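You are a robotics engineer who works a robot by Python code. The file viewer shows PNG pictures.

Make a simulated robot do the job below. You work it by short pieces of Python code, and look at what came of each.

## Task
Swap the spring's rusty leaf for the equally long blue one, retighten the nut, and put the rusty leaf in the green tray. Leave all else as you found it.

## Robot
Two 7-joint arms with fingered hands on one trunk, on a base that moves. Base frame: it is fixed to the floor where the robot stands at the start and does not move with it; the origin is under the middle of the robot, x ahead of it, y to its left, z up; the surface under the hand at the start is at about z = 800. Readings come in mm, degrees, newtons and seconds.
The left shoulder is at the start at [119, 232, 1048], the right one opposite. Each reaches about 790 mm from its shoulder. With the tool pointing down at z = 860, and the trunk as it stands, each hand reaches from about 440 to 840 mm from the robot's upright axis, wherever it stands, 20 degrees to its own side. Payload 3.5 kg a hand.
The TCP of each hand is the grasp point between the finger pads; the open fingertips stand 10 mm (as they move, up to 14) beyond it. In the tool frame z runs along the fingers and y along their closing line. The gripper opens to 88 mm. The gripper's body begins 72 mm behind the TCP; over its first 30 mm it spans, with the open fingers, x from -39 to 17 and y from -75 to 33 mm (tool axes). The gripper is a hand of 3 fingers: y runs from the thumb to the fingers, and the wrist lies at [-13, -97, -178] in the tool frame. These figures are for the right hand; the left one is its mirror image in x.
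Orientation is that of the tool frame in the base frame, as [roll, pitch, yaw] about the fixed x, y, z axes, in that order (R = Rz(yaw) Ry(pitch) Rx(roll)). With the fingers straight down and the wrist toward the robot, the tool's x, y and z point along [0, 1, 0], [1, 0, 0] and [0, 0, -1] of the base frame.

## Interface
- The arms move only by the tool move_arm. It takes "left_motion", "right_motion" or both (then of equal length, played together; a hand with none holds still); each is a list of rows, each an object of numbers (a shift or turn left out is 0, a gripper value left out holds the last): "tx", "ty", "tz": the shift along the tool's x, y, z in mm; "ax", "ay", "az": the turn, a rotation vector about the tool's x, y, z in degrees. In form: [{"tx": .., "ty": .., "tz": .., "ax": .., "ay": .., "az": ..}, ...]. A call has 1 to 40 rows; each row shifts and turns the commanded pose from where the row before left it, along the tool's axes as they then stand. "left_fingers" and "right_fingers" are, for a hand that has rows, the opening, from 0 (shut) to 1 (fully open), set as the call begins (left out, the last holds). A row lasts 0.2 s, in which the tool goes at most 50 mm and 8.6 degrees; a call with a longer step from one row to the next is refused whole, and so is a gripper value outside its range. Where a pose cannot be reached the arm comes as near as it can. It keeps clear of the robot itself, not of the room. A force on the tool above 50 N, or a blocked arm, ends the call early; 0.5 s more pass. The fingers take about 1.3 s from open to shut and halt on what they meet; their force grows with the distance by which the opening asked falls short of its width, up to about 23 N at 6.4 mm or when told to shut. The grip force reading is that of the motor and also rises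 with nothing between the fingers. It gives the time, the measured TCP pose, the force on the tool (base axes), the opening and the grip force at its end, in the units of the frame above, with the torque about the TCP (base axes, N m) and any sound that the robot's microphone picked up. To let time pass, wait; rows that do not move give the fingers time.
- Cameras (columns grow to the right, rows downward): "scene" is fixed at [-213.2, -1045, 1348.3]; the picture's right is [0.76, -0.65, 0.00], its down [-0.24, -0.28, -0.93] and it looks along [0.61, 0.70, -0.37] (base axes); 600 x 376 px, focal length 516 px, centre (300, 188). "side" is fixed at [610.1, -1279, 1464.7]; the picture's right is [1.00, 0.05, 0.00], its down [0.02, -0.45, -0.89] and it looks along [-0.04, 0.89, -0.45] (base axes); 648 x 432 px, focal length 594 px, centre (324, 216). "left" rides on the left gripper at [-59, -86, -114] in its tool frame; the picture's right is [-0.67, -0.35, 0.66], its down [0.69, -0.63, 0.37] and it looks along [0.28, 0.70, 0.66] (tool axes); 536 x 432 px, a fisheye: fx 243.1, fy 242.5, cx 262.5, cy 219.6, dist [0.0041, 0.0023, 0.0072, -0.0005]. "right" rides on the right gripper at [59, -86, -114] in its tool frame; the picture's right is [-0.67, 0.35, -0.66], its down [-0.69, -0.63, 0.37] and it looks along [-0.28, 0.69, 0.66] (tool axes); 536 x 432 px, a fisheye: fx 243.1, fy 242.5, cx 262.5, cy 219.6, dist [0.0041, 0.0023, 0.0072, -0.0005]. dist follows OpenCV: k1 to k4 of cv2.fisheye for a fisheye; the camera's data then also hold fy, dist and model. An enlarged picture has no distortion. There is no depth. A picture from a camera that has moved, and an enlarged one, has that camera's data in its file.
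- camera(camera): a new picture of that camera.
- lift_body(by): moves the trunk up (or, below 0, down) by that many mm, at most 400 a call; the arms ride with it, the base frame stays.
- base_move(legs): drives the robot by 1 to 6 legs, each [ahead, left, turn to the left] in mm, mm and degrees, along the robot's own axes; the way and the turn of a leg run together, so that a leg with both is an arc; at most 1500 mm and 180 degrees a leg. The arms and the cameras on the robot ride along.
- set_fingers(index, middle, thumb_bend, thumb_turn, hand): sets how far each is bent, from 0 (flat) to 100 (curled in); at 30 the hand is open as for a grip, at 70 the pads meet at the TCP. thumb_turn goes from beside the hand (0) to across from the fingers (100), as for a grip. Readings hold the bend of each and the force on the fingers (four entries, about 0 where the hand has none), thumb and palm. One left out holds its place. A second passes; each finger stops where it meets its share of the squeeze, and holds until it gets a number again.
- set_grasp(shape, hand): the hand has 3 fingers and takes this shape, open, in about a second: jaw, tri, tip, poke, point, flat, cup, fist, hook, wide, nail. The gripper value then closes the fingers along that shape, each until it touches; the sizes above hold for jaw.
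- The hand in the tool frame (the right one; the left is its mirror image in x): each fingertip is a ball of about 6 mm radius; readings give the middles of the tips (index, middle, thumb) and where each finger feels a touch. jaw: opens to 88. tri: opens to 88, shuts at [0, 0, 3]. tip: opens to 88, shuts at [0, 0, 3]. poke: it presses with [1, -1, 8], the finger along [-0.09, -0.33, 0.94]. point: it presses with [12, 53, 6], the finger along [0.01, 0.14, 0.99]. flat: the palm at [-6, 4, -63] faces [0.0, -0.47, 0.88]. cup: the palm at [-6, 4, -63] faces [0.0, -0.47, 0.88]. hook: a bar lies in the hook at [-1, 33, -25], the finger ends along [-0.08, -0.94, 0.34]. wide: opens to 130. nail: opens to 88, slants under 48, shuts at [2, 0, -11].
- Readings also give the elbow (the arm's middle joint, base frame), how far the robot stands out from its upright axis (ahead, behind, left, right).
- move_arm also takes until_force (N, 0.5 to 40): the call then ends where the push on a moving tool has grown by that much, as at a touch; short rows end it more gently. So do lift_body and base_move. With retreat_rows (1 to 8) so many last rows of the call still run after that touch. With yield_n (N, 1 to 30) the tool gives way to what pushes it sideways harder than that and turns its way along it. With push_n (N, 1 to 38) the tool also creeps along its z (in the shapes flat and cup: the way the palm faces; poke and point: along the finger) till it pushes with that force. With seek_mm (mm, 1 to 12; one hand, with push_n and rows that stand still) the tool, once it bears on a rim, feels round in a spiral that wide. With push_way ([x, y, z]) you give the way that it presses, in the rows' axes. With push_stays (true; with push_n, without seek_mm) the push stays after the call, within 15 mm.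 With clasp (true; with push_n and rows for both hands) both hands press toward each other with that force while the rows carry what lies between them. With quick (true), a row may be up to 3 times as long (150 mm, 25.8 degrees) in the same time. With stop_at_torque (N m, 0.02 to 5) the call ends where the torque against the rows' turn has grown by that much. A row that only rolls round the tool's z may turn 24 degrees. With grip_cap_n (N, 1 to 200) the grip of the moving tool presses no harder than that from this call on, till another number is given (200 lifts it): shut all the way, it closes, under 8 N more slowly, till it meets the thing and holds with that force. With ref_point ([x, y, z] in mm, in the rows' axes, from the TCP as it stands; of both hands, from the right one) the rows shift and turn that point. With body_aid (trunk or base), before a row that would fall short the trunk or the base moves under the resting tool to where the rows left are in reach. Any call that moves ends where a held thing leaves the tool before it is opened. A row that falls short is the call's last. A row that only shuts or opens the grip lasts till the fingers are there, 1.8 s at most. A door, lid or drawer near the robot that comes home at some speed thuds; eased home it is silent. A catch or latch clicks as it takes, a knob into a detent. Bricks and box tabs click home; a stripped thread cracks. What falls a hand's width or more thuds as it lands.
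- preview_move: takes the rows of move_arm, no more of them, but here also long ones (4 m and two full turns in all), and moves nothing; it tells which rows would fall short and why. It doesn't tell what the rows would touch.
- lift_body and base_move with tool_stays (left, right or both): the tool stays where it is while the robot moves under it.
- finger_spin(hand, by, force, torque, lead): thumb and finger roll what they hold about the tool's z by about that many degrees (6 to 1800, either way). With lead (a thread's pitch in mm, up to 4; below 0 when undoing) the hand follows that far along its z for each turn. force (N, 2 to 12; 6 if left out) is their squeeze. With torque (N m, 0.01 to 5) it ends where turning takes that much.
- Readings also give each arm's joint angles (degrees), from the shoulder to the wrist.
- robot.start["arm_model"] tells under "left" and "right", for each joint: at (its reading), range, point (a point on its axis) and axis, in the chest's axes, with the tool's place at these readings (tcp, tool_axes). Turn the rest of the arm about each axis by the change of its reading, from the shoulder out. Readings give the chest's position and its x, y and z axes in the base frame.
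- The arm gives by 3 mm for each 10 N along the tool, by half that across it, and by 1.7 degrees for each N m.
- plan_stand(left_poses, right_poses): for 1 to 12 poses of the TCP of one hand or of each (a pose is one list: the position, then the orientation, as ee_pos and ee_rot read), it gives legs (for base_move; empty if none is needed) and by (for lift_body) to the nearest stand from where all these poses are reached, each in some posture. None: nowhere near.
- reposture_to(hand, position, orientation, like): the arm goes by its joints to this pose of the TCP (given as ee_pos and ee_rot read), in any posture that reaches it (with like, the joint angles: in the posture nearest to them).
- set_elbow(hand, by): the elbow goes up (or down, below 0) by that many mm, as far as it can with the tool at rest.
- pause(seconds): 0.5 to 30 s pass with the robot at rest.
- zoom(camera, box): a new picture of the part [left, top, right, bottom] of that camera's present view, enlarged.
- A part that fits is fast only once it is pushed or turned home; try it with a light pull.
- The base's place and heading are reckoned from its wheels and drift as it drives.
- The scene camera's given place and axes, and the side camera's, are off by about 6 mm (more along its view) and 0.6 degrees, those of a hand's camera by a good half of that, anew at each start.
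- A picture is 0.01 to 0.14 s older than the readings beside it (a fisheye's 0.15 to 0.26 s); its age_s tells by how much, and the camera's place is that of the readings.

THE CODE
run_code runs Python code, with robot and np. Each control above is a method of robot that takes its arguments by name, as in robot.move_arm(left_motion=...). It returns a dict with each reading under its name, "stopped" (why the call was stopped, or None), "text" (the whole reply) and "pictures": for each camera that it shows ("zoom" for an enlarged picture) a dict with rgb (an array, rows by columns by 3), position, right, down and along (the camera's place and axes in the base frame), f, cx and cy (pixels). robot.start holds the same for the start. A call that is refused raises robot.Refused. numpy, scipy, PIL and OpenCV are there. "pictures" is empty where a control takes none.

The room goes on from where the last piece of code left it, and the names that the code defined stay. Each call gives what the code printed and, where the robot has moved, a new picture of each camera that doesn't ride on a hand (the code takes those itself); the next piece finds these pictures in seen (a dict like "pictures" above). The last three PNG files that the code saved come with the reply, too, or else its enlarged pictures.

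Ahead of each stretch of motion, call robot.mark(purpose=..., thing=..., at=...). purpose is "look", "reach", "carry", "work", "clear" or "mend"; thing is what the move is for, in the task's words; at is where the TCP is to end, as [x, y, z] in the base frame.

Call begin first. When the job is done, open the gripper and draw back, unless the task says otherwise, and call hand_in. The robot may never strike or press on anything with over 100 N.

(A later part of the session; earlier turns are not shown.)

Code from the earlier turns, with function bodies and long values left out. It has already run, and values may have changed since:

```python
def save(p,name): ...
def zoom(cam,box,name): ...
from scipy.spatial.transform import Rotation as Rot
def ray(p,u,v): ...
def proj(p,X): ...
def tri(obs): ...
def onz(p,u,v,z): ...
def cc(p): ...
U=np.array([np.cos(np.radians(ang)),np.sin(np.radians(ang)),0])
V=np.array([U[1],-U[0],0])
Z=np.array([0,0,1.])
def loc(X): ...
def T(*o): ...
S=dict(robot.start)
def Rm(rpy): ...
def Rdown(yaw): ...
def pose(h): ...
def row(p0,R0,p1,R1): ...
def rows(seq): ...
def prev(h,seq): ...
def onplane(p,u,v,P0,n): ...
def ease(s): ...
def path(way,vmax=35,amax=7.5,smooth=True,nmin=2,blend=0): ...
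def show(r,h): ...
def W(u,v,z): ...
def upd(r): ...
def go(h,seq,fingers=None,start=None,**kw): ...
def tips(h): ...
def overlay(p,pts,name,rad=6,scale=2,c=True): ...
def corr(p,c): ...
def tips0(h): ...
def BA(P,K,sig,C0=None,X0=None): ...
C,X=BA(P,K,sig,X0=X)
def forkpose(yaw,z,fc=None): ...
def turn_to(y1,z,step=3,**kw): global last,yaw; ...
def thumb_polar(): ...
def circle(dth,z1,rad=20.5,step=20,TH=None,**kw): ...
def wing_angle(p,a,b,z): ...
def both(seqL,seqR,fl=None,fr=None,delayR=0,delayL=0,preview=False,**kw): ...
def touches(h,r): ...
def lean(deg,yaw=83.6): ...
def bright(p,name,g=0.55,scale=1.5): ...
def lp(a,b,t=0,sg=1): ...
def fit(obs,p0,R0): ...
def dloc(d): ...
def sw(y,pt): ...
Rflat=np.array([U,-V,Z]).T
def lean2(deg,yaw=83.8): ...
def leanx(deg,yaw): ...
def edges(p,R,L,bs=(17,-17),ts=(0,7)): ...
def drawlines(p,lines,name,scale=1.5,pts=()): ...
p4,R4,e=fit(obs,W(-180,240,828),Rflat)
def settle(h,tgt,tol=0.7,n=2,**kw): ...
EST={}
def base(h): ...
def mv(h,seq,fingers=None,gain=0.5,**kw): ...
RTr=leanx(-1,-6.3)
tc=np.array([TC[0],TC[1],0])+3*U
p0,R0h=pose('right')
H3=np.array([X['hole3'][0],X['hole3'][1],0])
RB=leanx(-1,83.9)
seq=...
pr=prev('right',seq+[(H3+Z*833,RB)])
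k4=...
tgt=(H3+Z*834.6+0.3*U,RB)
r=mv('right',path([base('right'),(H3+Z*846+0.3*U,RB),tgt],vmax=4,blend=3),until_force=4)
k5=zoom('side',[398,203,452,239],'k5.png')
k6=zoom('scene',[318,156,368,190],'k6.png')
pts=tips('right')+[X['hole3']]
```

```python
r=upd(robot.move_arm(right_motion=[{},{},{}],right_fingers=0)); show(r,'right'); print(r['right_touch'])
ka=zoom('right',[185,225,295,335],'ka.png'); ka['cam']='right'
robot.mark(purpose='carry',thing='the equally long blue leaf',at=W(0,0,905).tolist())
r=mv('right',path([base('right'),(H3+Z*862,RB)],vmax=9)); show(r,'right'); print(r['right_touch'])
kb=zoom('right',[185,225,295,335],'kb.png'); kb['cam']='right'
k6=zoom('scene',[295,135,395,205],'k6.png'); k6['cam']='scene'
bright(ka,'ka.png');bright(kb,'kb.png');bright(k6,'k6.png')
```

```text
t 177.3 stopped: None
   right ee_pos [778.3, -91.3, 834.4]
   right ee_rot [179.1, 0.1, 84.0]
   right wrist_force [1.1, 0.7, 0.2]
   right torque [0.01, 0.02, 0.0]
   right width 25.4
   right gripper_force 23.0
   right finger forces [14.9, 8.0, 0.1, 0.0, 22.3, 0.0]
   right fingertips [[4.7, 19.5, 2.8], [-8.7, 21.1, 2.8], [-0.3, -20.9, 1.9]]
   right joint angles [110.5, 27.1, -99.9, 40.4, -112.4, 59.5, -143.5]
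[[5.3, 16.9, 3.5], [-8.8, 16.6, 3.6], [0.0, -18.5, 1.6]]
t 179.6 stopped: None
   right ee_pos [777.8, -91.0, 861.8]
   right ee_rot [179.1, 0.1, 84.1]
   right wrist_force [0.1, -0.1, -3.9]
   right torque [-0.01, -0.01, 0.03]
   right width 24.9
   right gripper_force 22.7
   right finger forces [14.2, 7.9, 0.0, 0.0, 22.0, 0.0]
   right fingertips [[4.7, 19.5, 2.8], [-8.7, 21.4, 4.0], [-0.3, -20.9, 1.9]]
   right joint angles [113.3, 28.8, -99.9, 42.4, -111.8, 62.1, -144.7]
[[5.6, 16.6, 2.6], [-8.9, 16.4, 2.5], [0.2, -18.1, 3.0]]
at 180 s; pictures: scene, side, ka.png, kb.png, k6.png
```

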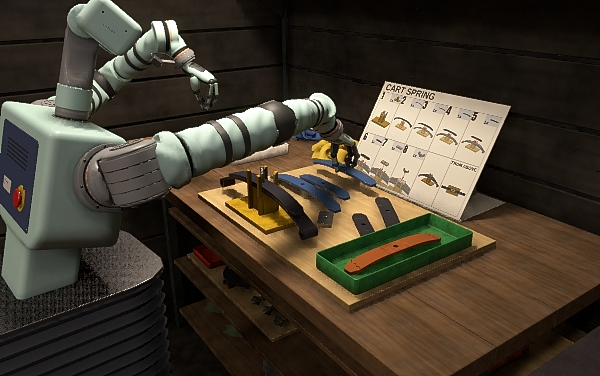

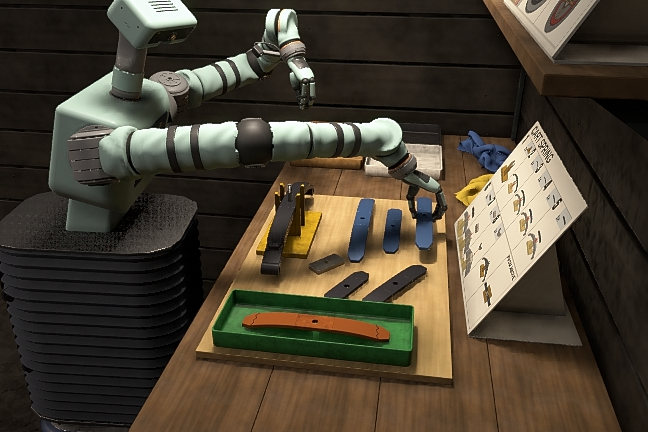

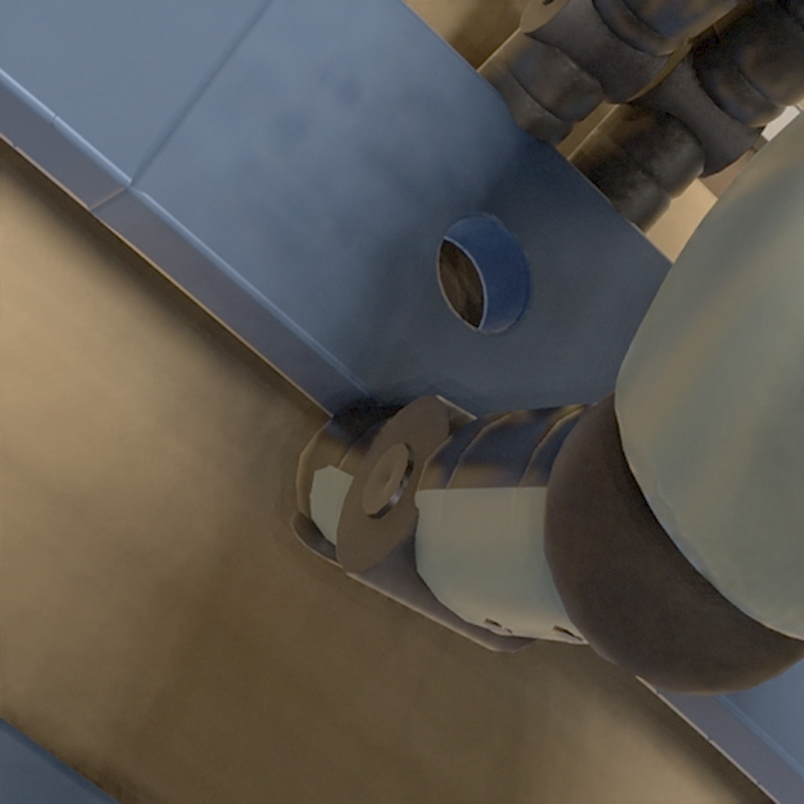

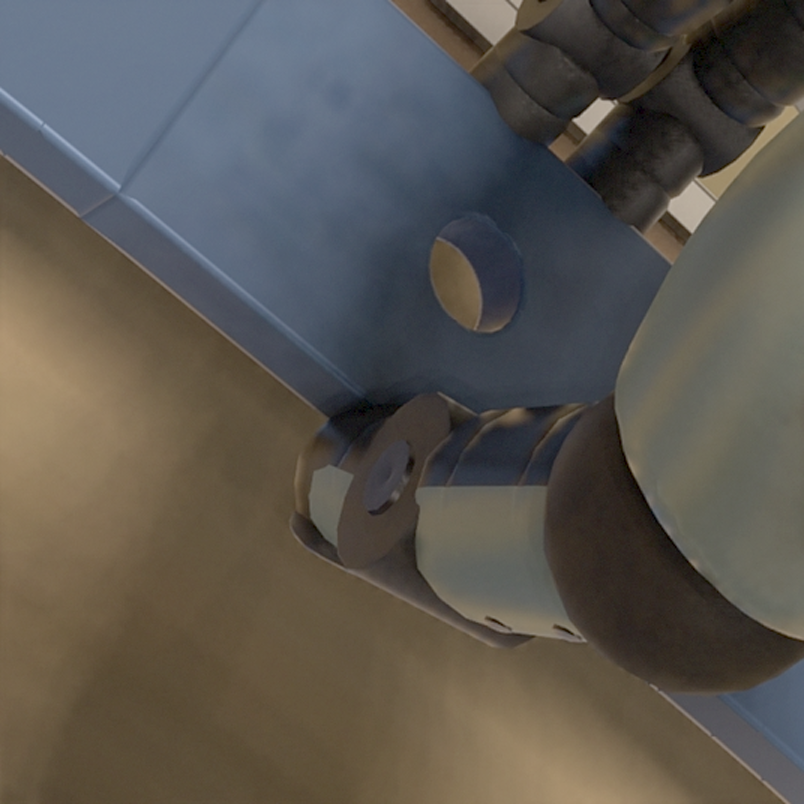

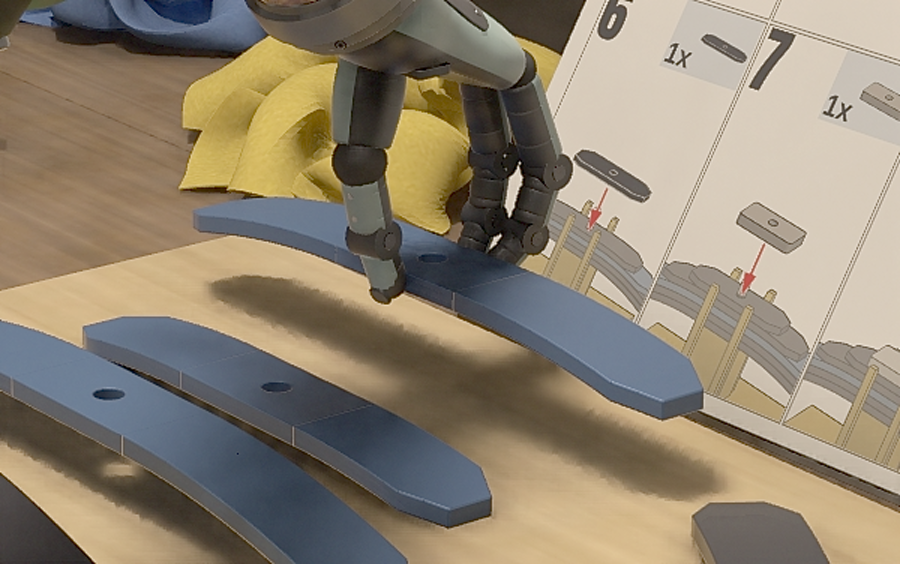

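```python
RG=leanx(-1,83.8)
tgt=(W(-1.8,1.3,951),RG)
seq=path([base('right'),(W(40,230,930),RG),(W(5,50,972),RG),(W(-1.8,3,968),RG),tgt],vmax=22,blend=14)
print(len(seq),prev('right',seq)['text'])
r=mv('right',seq); show(r,'right'); print(loc(pose('right')[0]))
def look3(sb=[262,160,322,200],mb=[235,148,291,188],rb=[185,225,295,335]):
    global k4,k5,k6
    k4=zoom('right',rb,'k4.png'); k4['cam']='right'
    k5=zoom('side',sb,'k5.png'); k5['cam']='side'
    k6=zoom('scene',mb,'k6.png'); k6['cam']='scene'
    bright(k4,'k4.png');bright(k5,'k5.png');bright(k6,'k6.png')
look3()
```

```text
19 every row is in reach
right fingertips at the last pose, as now bent (base frame): [[500.0, -109.0, 945.0], [500.0, -123.0, 944.0], [459.0, -109.0, 945.0]]
t 186.8 stopped: None
   right ee_pos [479.9, -111.6, 948.1]
   right ee_rot [178.9, 0.0, 83.6]
   right wrist_force [0.2, 0.4, -4.0]
   right torque [-0.02, 0.0, 0.05]
   right width 24.3
   right gripper_force 22.7
   right finger forces [13.7, 8.4, 0.0, 0.1, 22.1, 0.1]
   right fingertips [[4.7, 19.5, 2.8], [-7.9, 19.7, 4.1], [0.0, -21.8, 2.6]]
   right joint angles [140.5, 65.7, -104.2, 131.9, -129.2, 87.1, -101.3]
[  0.42   1.06 948.1 ]
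at 188 s; pictures: scene, side, k4.png, k5.png, k6.png
```

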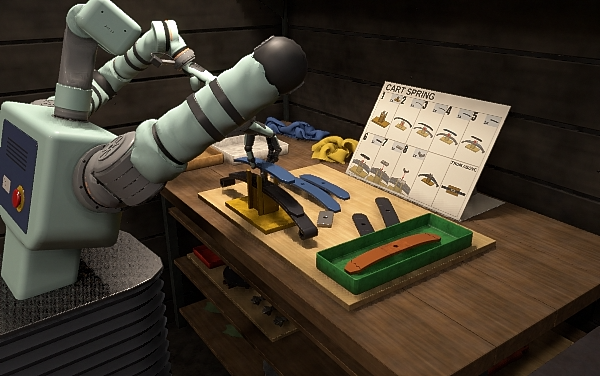

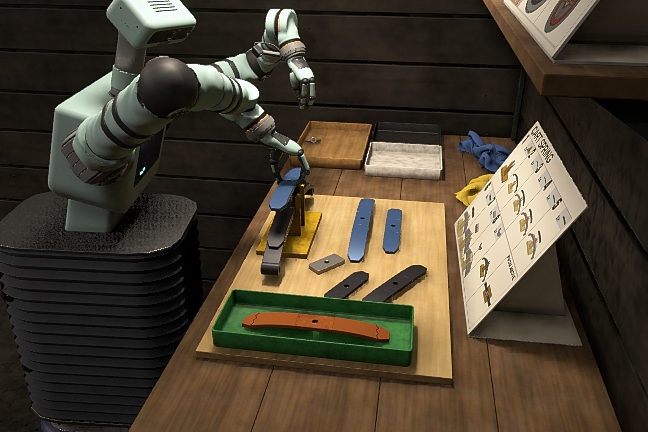

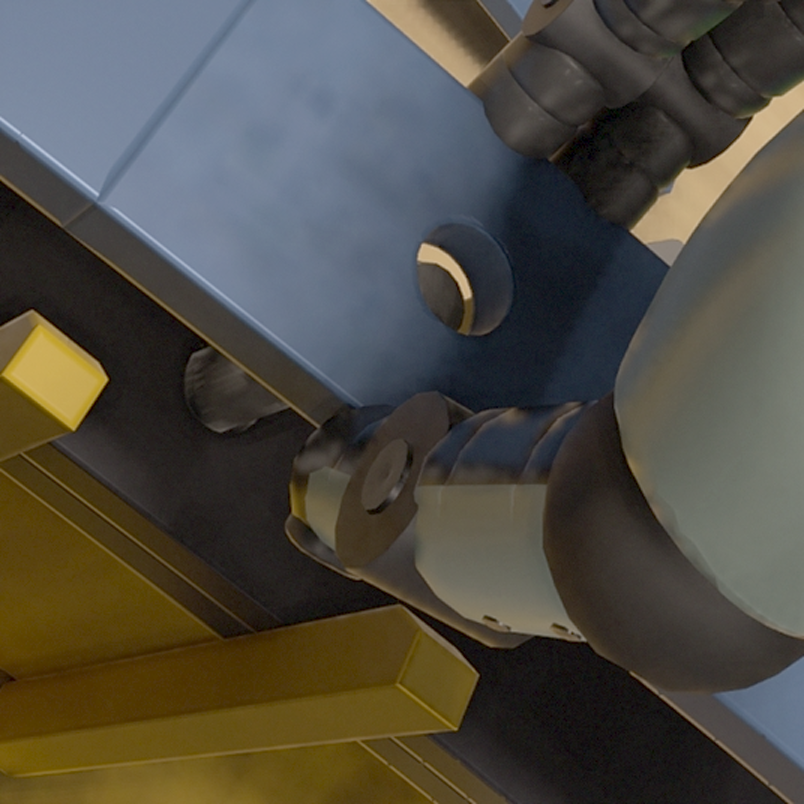

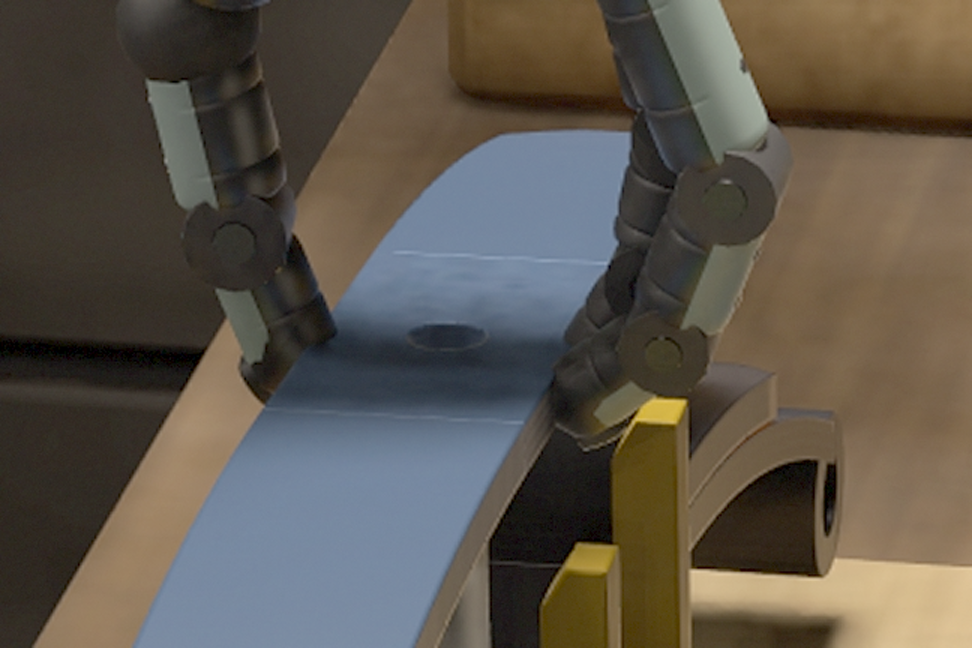

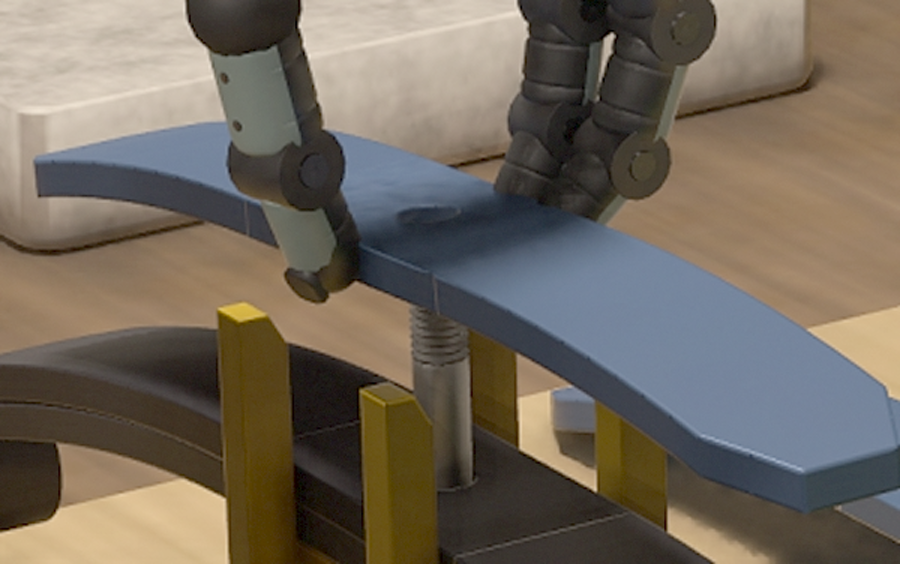

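```python
obs=[(k5,1.5,lp(32,17),(393,252)),(k5,1.5,lp(-32,17),(265,408)),(k5,1.5,lp(-32,-17),(523,422)),(k5,1.5,lp(0,0),(447,336)),
(k6,1.5,lp(0,0),(428,213)),(k6,1.5,lp(-32,17),(434,274)),(k6,1.5,lp(32,17),(246,200)),(k6,1.5,lp(-128,9),(805,472)),(k6,1.5,lp(128,9),(36,160))]
pb,Rb,e=fit(obs,W(0,0,950),Rflat); print(loc(pb),e,[dloc(Rb[:,i]) for i in range(3)])
print('hole bottom',loc(pb+Rb@[0,0,-7]))
print('post check',T((k5,593/1.5,554/1.5))if 0 else '',[loc(onz(cc(p),u/1.5,v/1.5,928.8)) for p,u,v in[(k5,594,553),(k5,661,409),(k6,241,312),(k6,384,393)]])
print('bolt foot',loc(onz(cc(k6),446/1.5,481/1.5,900.6)))
drawlines(k4,[[W(4*np.cos(t),4*np.sin(t),939.6) for t in np.linspace(0,6.3,30)],[pb+Rb@[5.5*np.cos(t),5.5*np.sin(t),0] for t in np.linspace(0,6.3,30)]],'o1.png')
```

```text
[  2.63   0.11 947.36] [1.8  0.79 0.33 0.51 0.29 0.47 0.2  0.79 0.52] [array([ 1.  ,  0.01, -0.08]), array([ 0.01, -1.  , -0.02]), array([ 0.08, -0.02,  1.  ])]
hole bottom [  2.08   0.25 940.38]
post check  [array([-22.76,  24.16, 928.8 ]), array([ 24.1 ,  24.13, 928.8 ]), array([ 24.15, -24.4 , 928.8 ]), array([-23.49, -24.58, 928.8 ])]
bolt foot [ -1.02  -0.24 900.6 ]
at 188 s; pictures: o1.png
```

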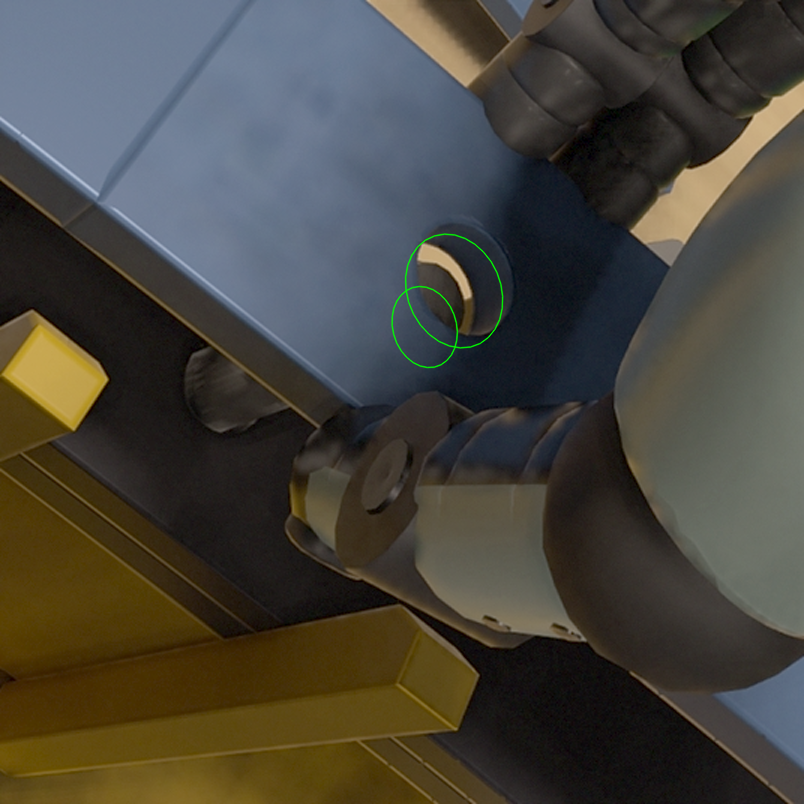

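```python
def about(pz,c,Rq,d): return (c+Rq@(pz[0]-c)+d,Rq@pz[1])
def rot(ax,deg): return Rot.from_rotvec(np.radians(deg)*np.asarray(ax,float)).as_matrix()
EST['right']=pose('right')
c=pb+Rb@[0,0,-7]
a1=about(pose('right'),c,rot(V,3.5),-1.9*U-0.3*V+0.7*Z)
seq=path([pose('right'),a1],vmax=2,amax=2)+[(a1[0]-Z*d,a1[1]) for d in(0.5,2,4,6,8,10)]
r=mv('right',seq,until_force=3); show(r,'right'); print(loc(pose('right')[0]),loc(seq[-1][0]))
look3()
```

```text
t 192.0 stopped: None
   right ee_pos [478.9, -114.3, 939.8]
   right ee_rot [178.8, -3.4, 83.4]
   right wrist_force [1.4, 0.0, -5.6]
   right torque [-0.05, 0.01, 0.01]
   right width 24.2
   right gripper_force 23.5
   right finger forces [14.0, 8.0, 0.1, 0.0, 21.8, 0.1]
   right fingertips [[4.0, 20.2, 2.6], [-8.8, 19.4, 3.7], [0.0, -21.8, 2.6]]
   right joint angles [137.7, 68.2, -103.7, 134.2, -131.8, 84.3, -97.7]
[ -2.38   0.36 939.8 ] [ -1.95   0.76 938.68]
at 193 s; pictures: scene, side, k4.png, k5.png, k6.png
```

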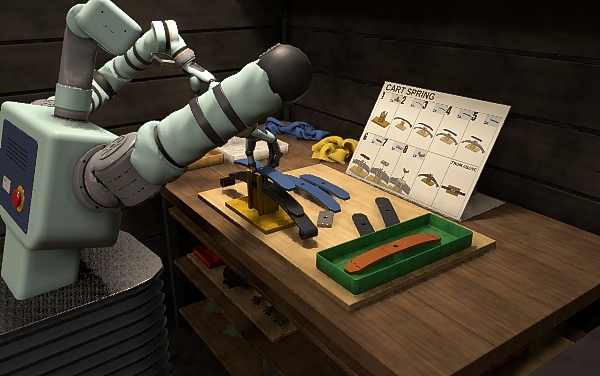

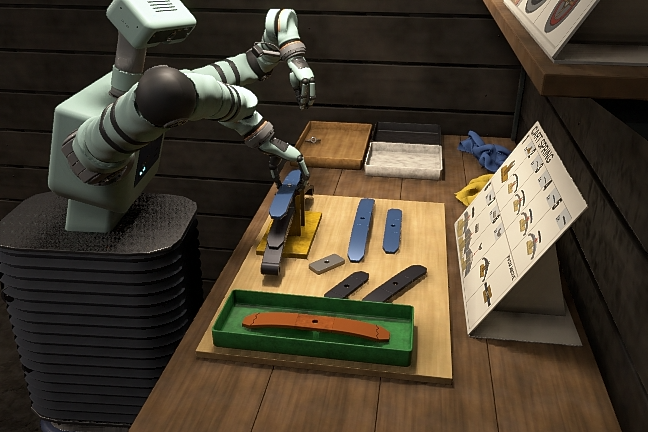

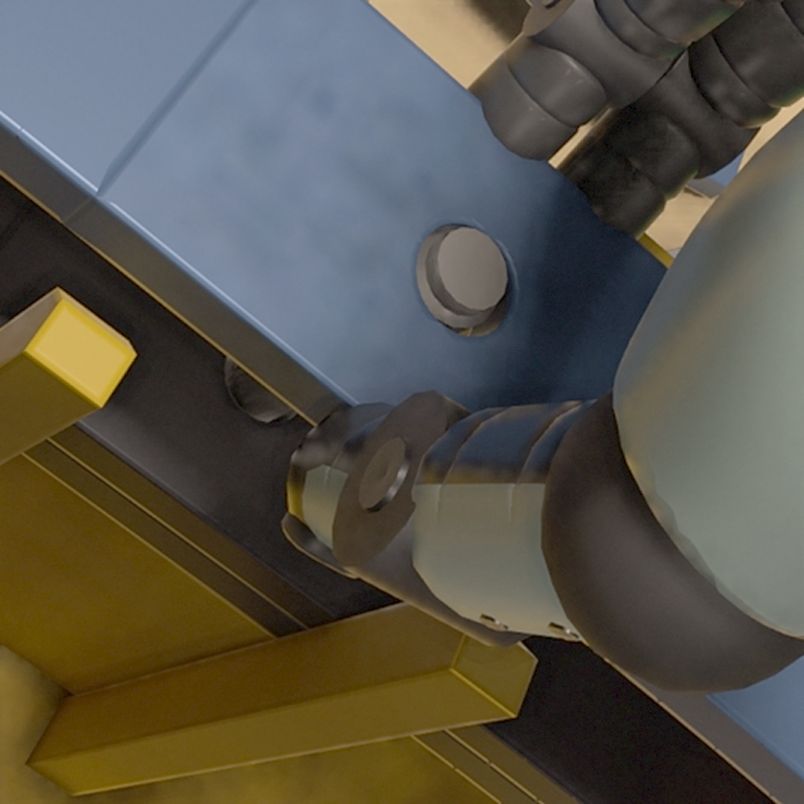

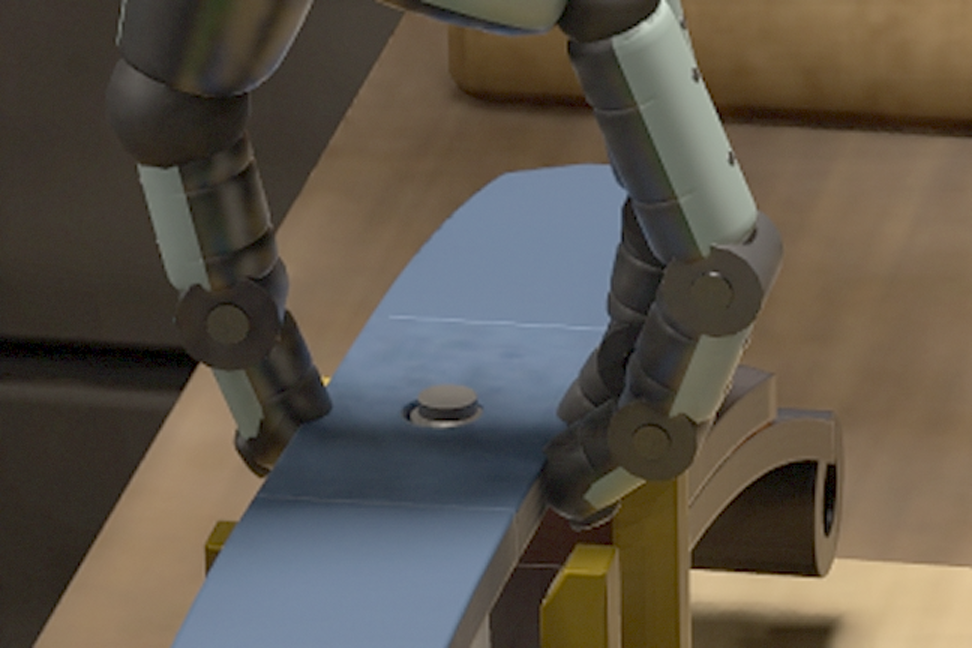

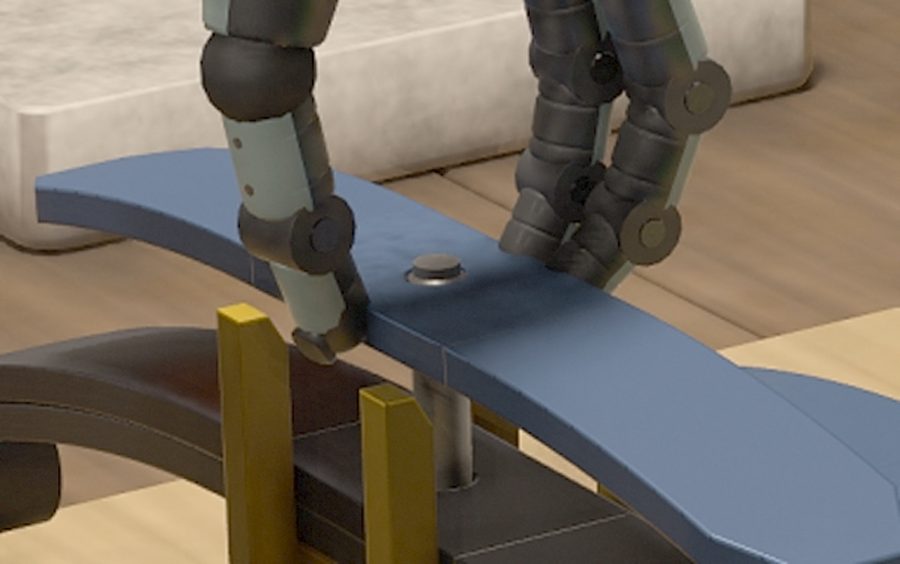

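```python
p0,R0h=base('right')
tgt=(W(-1.7,0.8,908),rot(V,-1.5)@rot(Z,0.3)@R0h)
r=mv('right',path([(p0,R0h),tgt],vmax=4),until_force=5); show(r,'right'); print(loc(pose('right')[0]))
look3(sb=[255,170,330,220],mb=[215,150,325,225])
```

```text
t 197.3 stopped: None
   right ee_pos [480.4, -113.7, 908.5]
   right ee_rot [178.7, -2.1, 83.9]
   right wrist_force [1.7, 0.6, -1.0]
   right torque [0.04, 0.03, 0.03]
   right width 24.2
   right gripper_force 23.6
   right finger forces [14.4, 8.8, 0.0, 0.0, 22.3, 0.0]
   right fingertips [[4.0, 20.2, 2.6], [-8.8, 19.4, 3.7], [-0.7, -22.0, 2.7]]
   right joint angles [134.4, 65.4, -105.8, 134.8, -137.3, 84.2, -94.1]
[ -1.62   1.79 908.5 ]
at 198 s; pictures: scene, side, k4.png, k5.png, k6.png
```

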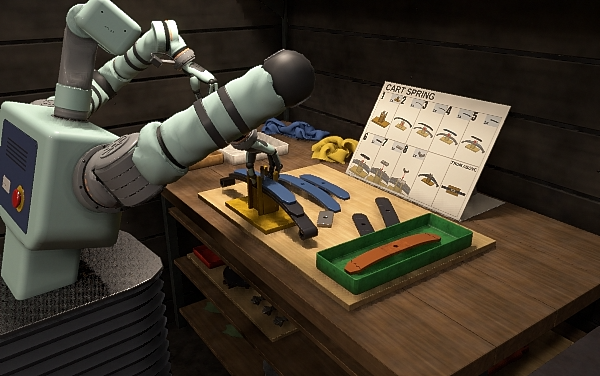

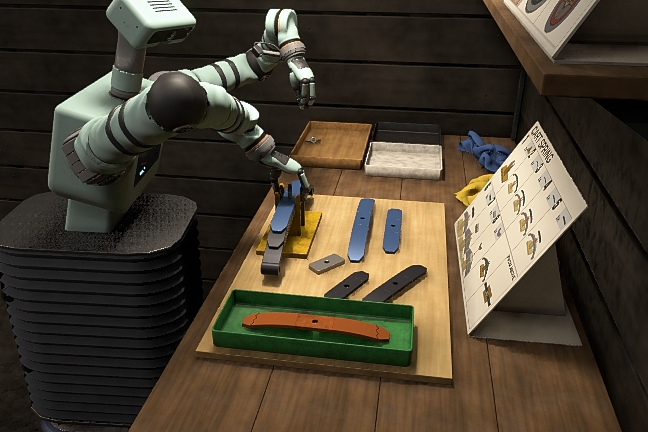

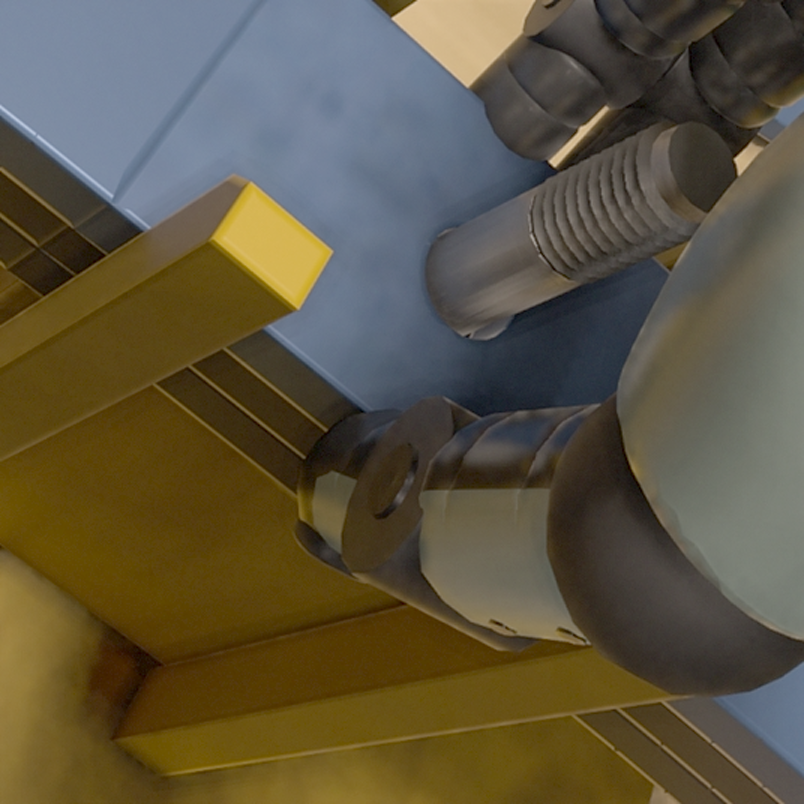

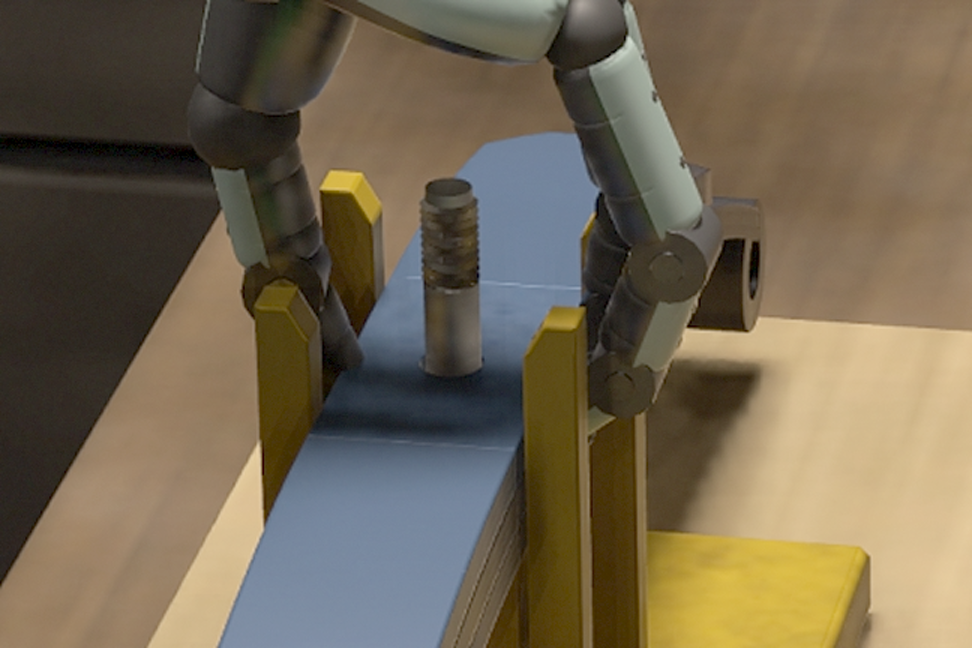

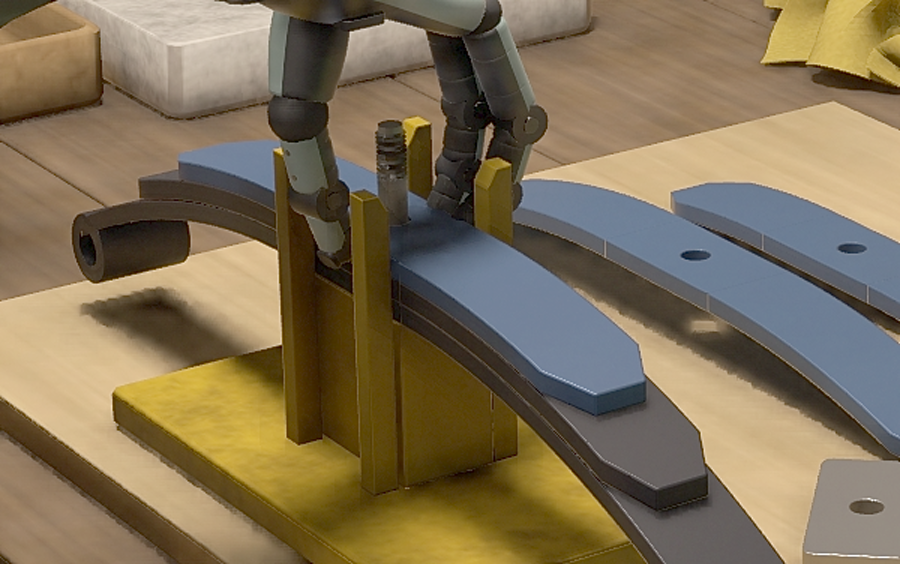

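```python
p0,R0h=pose('right'); EST['right']=(p0,R0h)
robot.mark(purpose='clear',thing='the blue leaf',at=(p0+Z*55).tolist())
r=upd(robot.move_arm(right_motion=[{},{}],right_fingers=50/88)); print(r['right_width'],r['right_finger forces'],r['stopped'])
def yaw_of(R): return np.degrees(np.arctan2(R[1,0],R[0,0]))
Y4=yaw_of(R4); R4g=leanx(-1,Y4); H4=np.array([p4[0],p4[1],0]); print(Y4,p4)
tgt=(H4+Z*850-0.3*R4[:,0],R4g)
seq=path([base('right'),(p0+Z*30+U,R0h),(p0+Z*62,R0h),(W(-40,70,968),leanx(-1,76)),(H4+Z*885,R4g),tgt],vmax=30,amax=6,blend=14)
pr=prev('right',seq+[(H4+Z*826,R4g)]); print(len(seq),pr['text'])
def look_o(c,extra=(),w=27):
    global k4,k5,k6
    u,v=proj(cc(seen['side']|{'cam':'side'}),c); k5=zoom('side',[u-w,v-w*.8,u+w,v+w*.53],'k5.png'); k5['cam']='side'
    u,v=proj(cc(seen['scene']|{'cam':'scene'}),c); k6=zoom('scene',[u-w*.93,v-w*.72,u+w*.93,v+w*.45],'k6.png'); k6['cam']='scene'
    k4=zoom('right',[165,205,305,345],'k4.png'); k4['cam']='right'
    pts=tips('right')+list(extra)
    overlay(k5,pts,'o1.png',scale=1.5); overlay(k6,pts,'o2.png',scale=1.5); overlay(k4,pts,'o3.png',scale=1.5)
if 'every row' in pr['text'] and r['right_width']>40:
    robot.mark(purpose='reach',thing='the long dark leaf',at=(H4+Z*827).tolist())
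    r=mv('right',seq); show(r,'right'); print(pose('right')[0]-H4)
    look_o(p4+Z*12,[p4])
```

```text
50.3 [0.0, 0.0, 0.0, 0.0, 0.0, 0.0] None
50.46218011978801 [ 700.98 -317.04  827.68]
17 every row is in reach
right fingertips at the last pose, as now bent (base frame): [[728.0, -333.0, 825.0], [719.0, -344.0, 825.0], [676.0, -297.0, 823.0]]
t 204.1 stopped: None
   right ee_pos [702.1, -317.6, 847.0]
   right ee_rot [178.8, 0.2, 50.7]
   right wrist_force [0.1, 0.0, 0.6]
   right torque [0.02, -0.03, 0.01]
   right width 50.3
   right gripper_force 0.0
   right finger forces [0.0, 0.1, 0.1, 0.0, 0.0, 0.0]
   right fingertips [[5.1, 31.1, 2.8], [-9.5, 31.3, 3.1], [-0.7, -31.9, 2.8]]
   right joint angles [115.4, 61.3, -110.4, 77.9, -128.3, 73.2, -110.7]
[  1.12  -0.56 847.  ]
at 205 s; pictures: scene, side, o1.png, o2.png, o3.png
```

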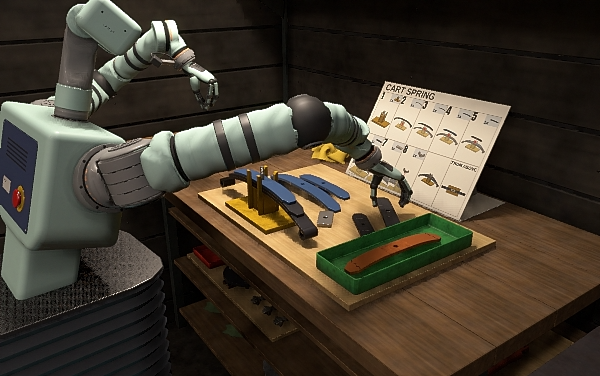

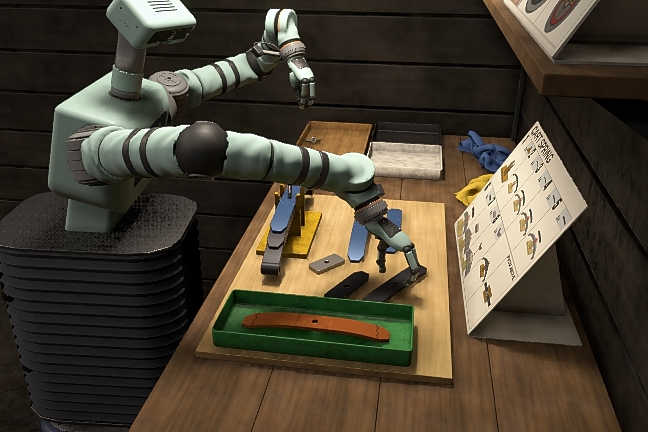

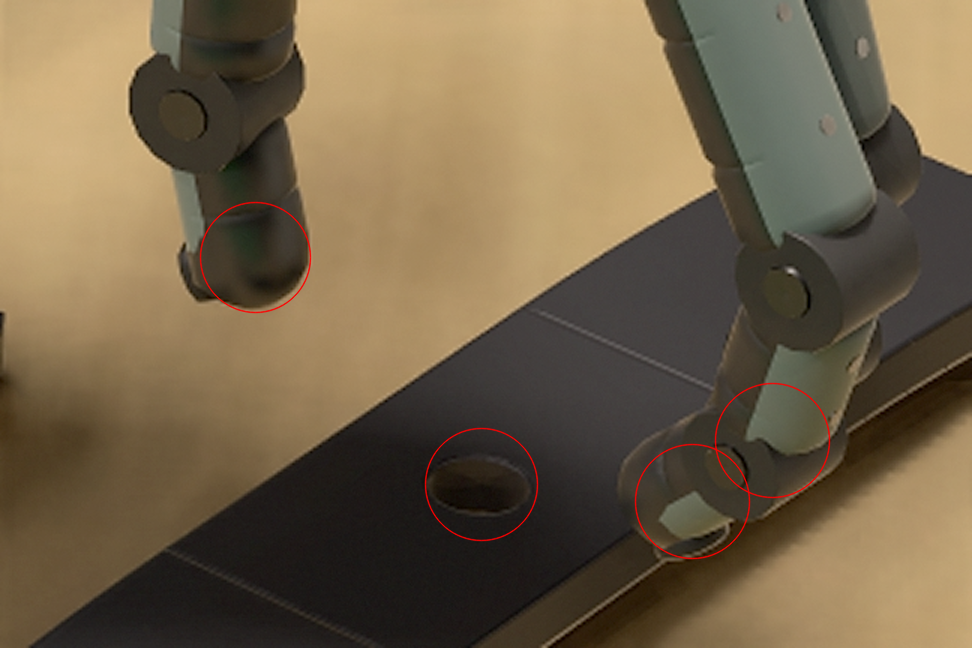

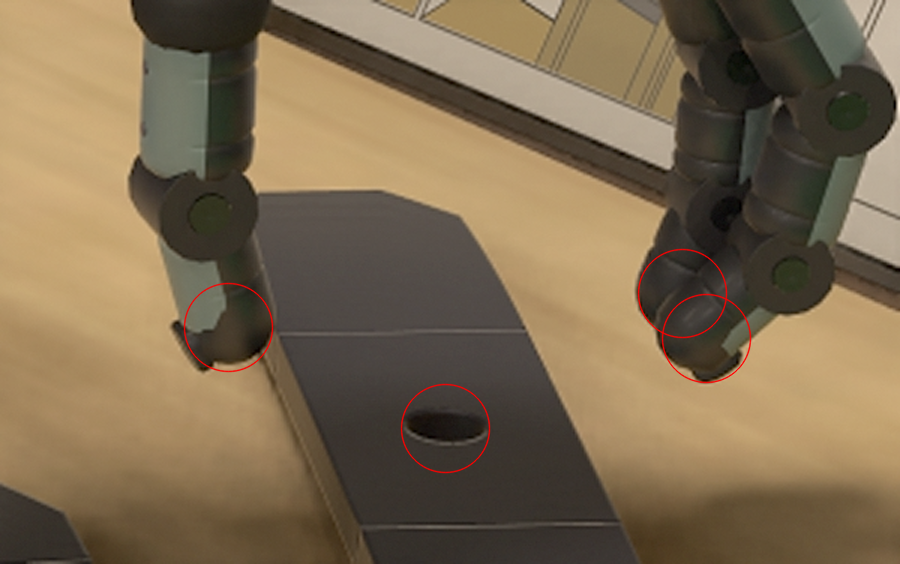

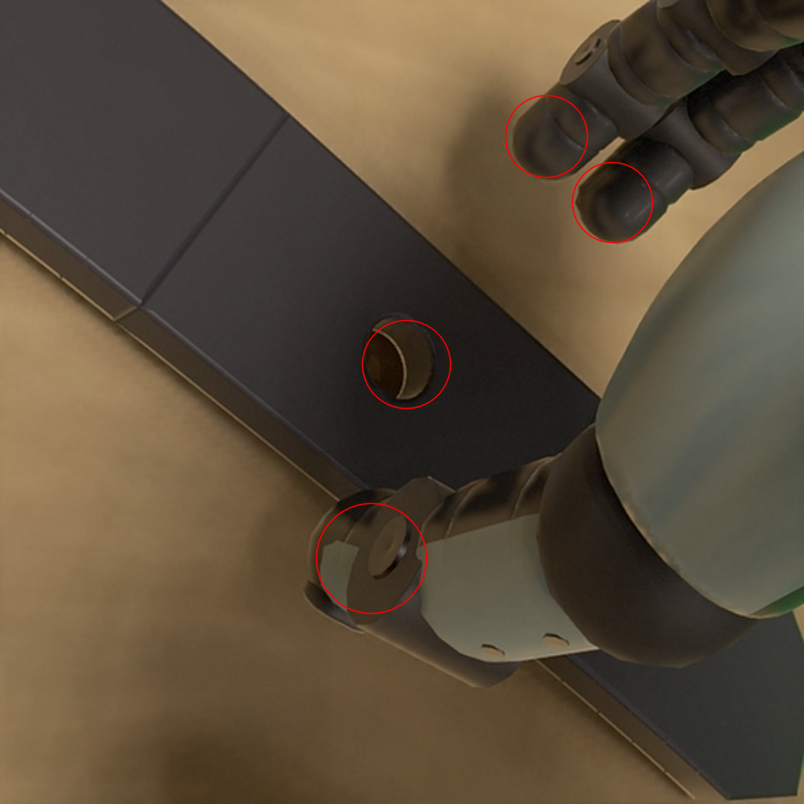

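```python
off=1.2*R4g[:,0]+0.7*R4g[:,1]; off[2]=0
tgt=(H4+off+Z*825,R4g)
r=mv('right',path([base('right'),(H4+off+Z*835,R4g),tgt],vmax=4,blend=3),until_force=3); print(r['stopped'],R4g.T@(pose('right')[0]-H4-Z*825),r['right_wrist_force'])
look_o(p4+Z*5,[p4])
```

```text
None [0.43 0.45 0.41] [0.3, -0.1, 1.5]
at 210 s; pictures: scene, side, o1.png, o2.png, o3.png
```

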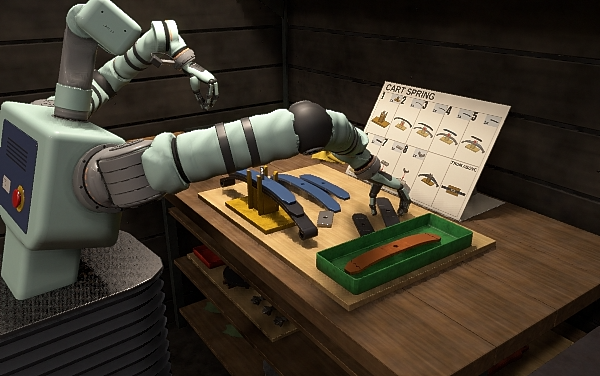

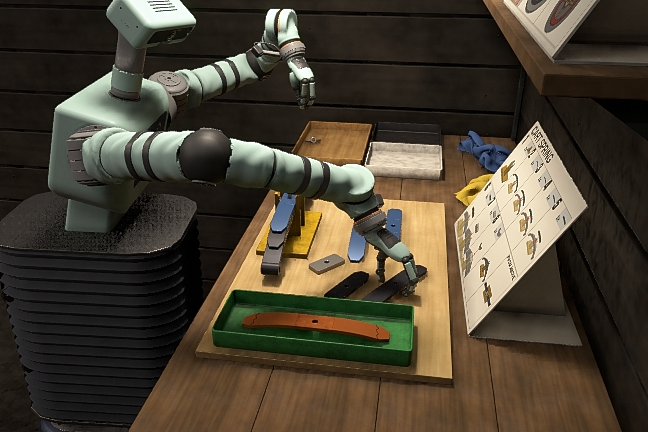

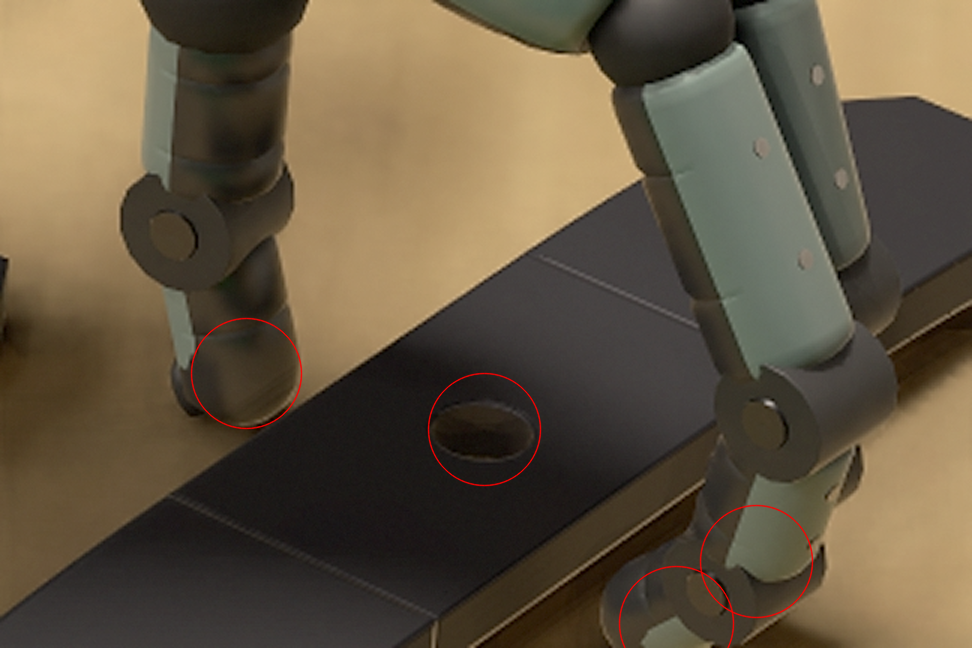

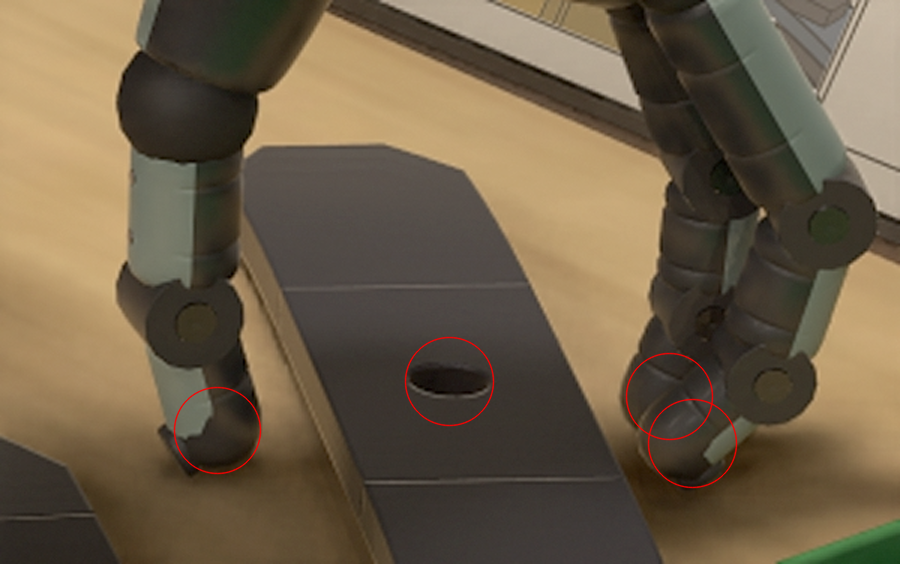

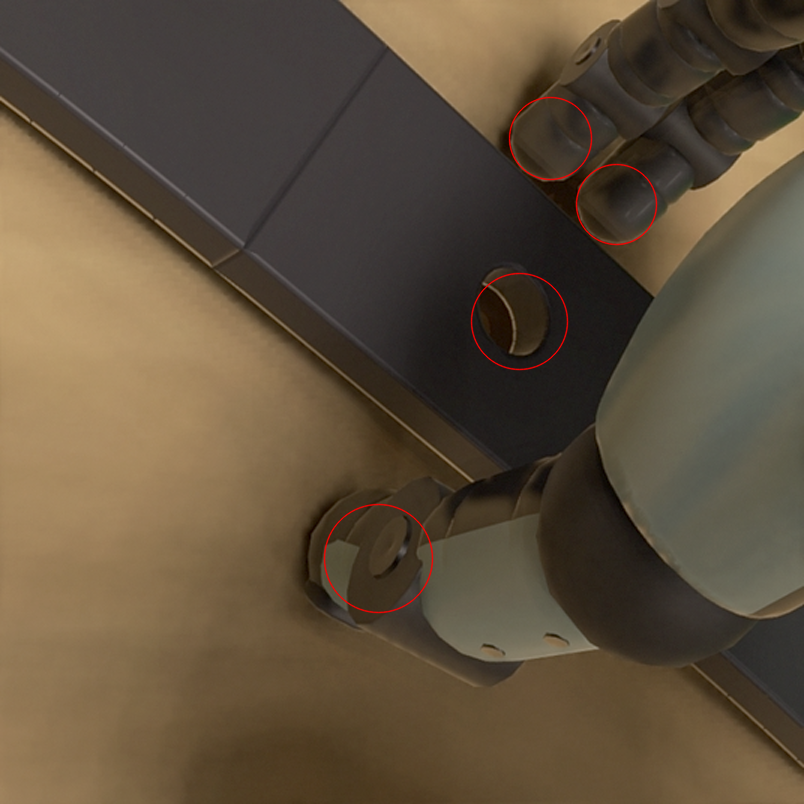

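```python
r=upd(robot.move_arm(right_motion=[dict(tx=0.5),{},{}],right_fingers=0)); show(r,'right'); print(r['right_touch'])
EST['right']=pose('right')
ka=zoom('right',[185,225,295,335],'ka.png'); ka['cam']='right'
robot.mark(purpose='carry',thing='the long dark leaf',at=W(0,0,914).tolist())
r=mv('right',path([base('right'),(H4+off+Z*852,R4g)],vmax=9)); show(r,'right'); print(r['right_touch'])
kb=zoom('right',[185,225,295,335],'kb.png'); kb['cam']='right'
k6=zoom('scene',[345,165,435,230],'k6.png'); k6['cam']='scene'
bright(ka,'ka.png');bright(kb,'kb.png');bright(k6,'k6.png')
```

```text
t 213.5 stopped: None
   right ee_pos [702.9, -315.6, 825.4]
   right ee_rot [178.8, -0.3, 50.4]
   right wrist_force [-0.1, 0.3, 1.5]
   right torque [0.0, -0.01, -0.06]
   right width 25.5
   right gripper_force 23.5
   right finger forces [14.7, 7.4, 0.0, 0.0, 23.1, 0.1]
   right fingertips [[5.4, 19.0, 3.6], [-10.6, 19.7, 3.0], [-0.1, -22.3, 3.2]]
   right joint angles [112.8, 60.2, -110.2, 77.6, -129.7, 71.5, -107.3]
[[5.9, 16.4, 3.3], [-10.7, 16.5, 2.1], [0.7, -18.0, 3.0]]
t 215.3 stopped: None
   right ee_pos [701.7, -317.4, 852.6]
   right ee_rot [179.1, 0.2, 50.2]
   right wrist_force [-0.2, 0.2, -3.3]
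   right torque [0.0, -0.05, -0.01]
   right width 25.2
   right gripper_force 22.7
   right finger forces [14.6, 7.3, 0.0, 0.0, 21.8, 0.0]
   right fingertips [[5.4, 19.0, 3.6], [-8.7, 19.3, 2.7], [-0.1, -22.3, 3.2]]
   right joint angles [115.9, 61.1, -110.4, 77.7, -128.0, 74.1, -111.0]
[[5.5, 16.9, 3.1], [-10.0, 17.1, 2.8], [-0.5, -18.4, 2.2]]
at 216 s; pictures: scene, side, ka.png, kb.png, k6.png
```

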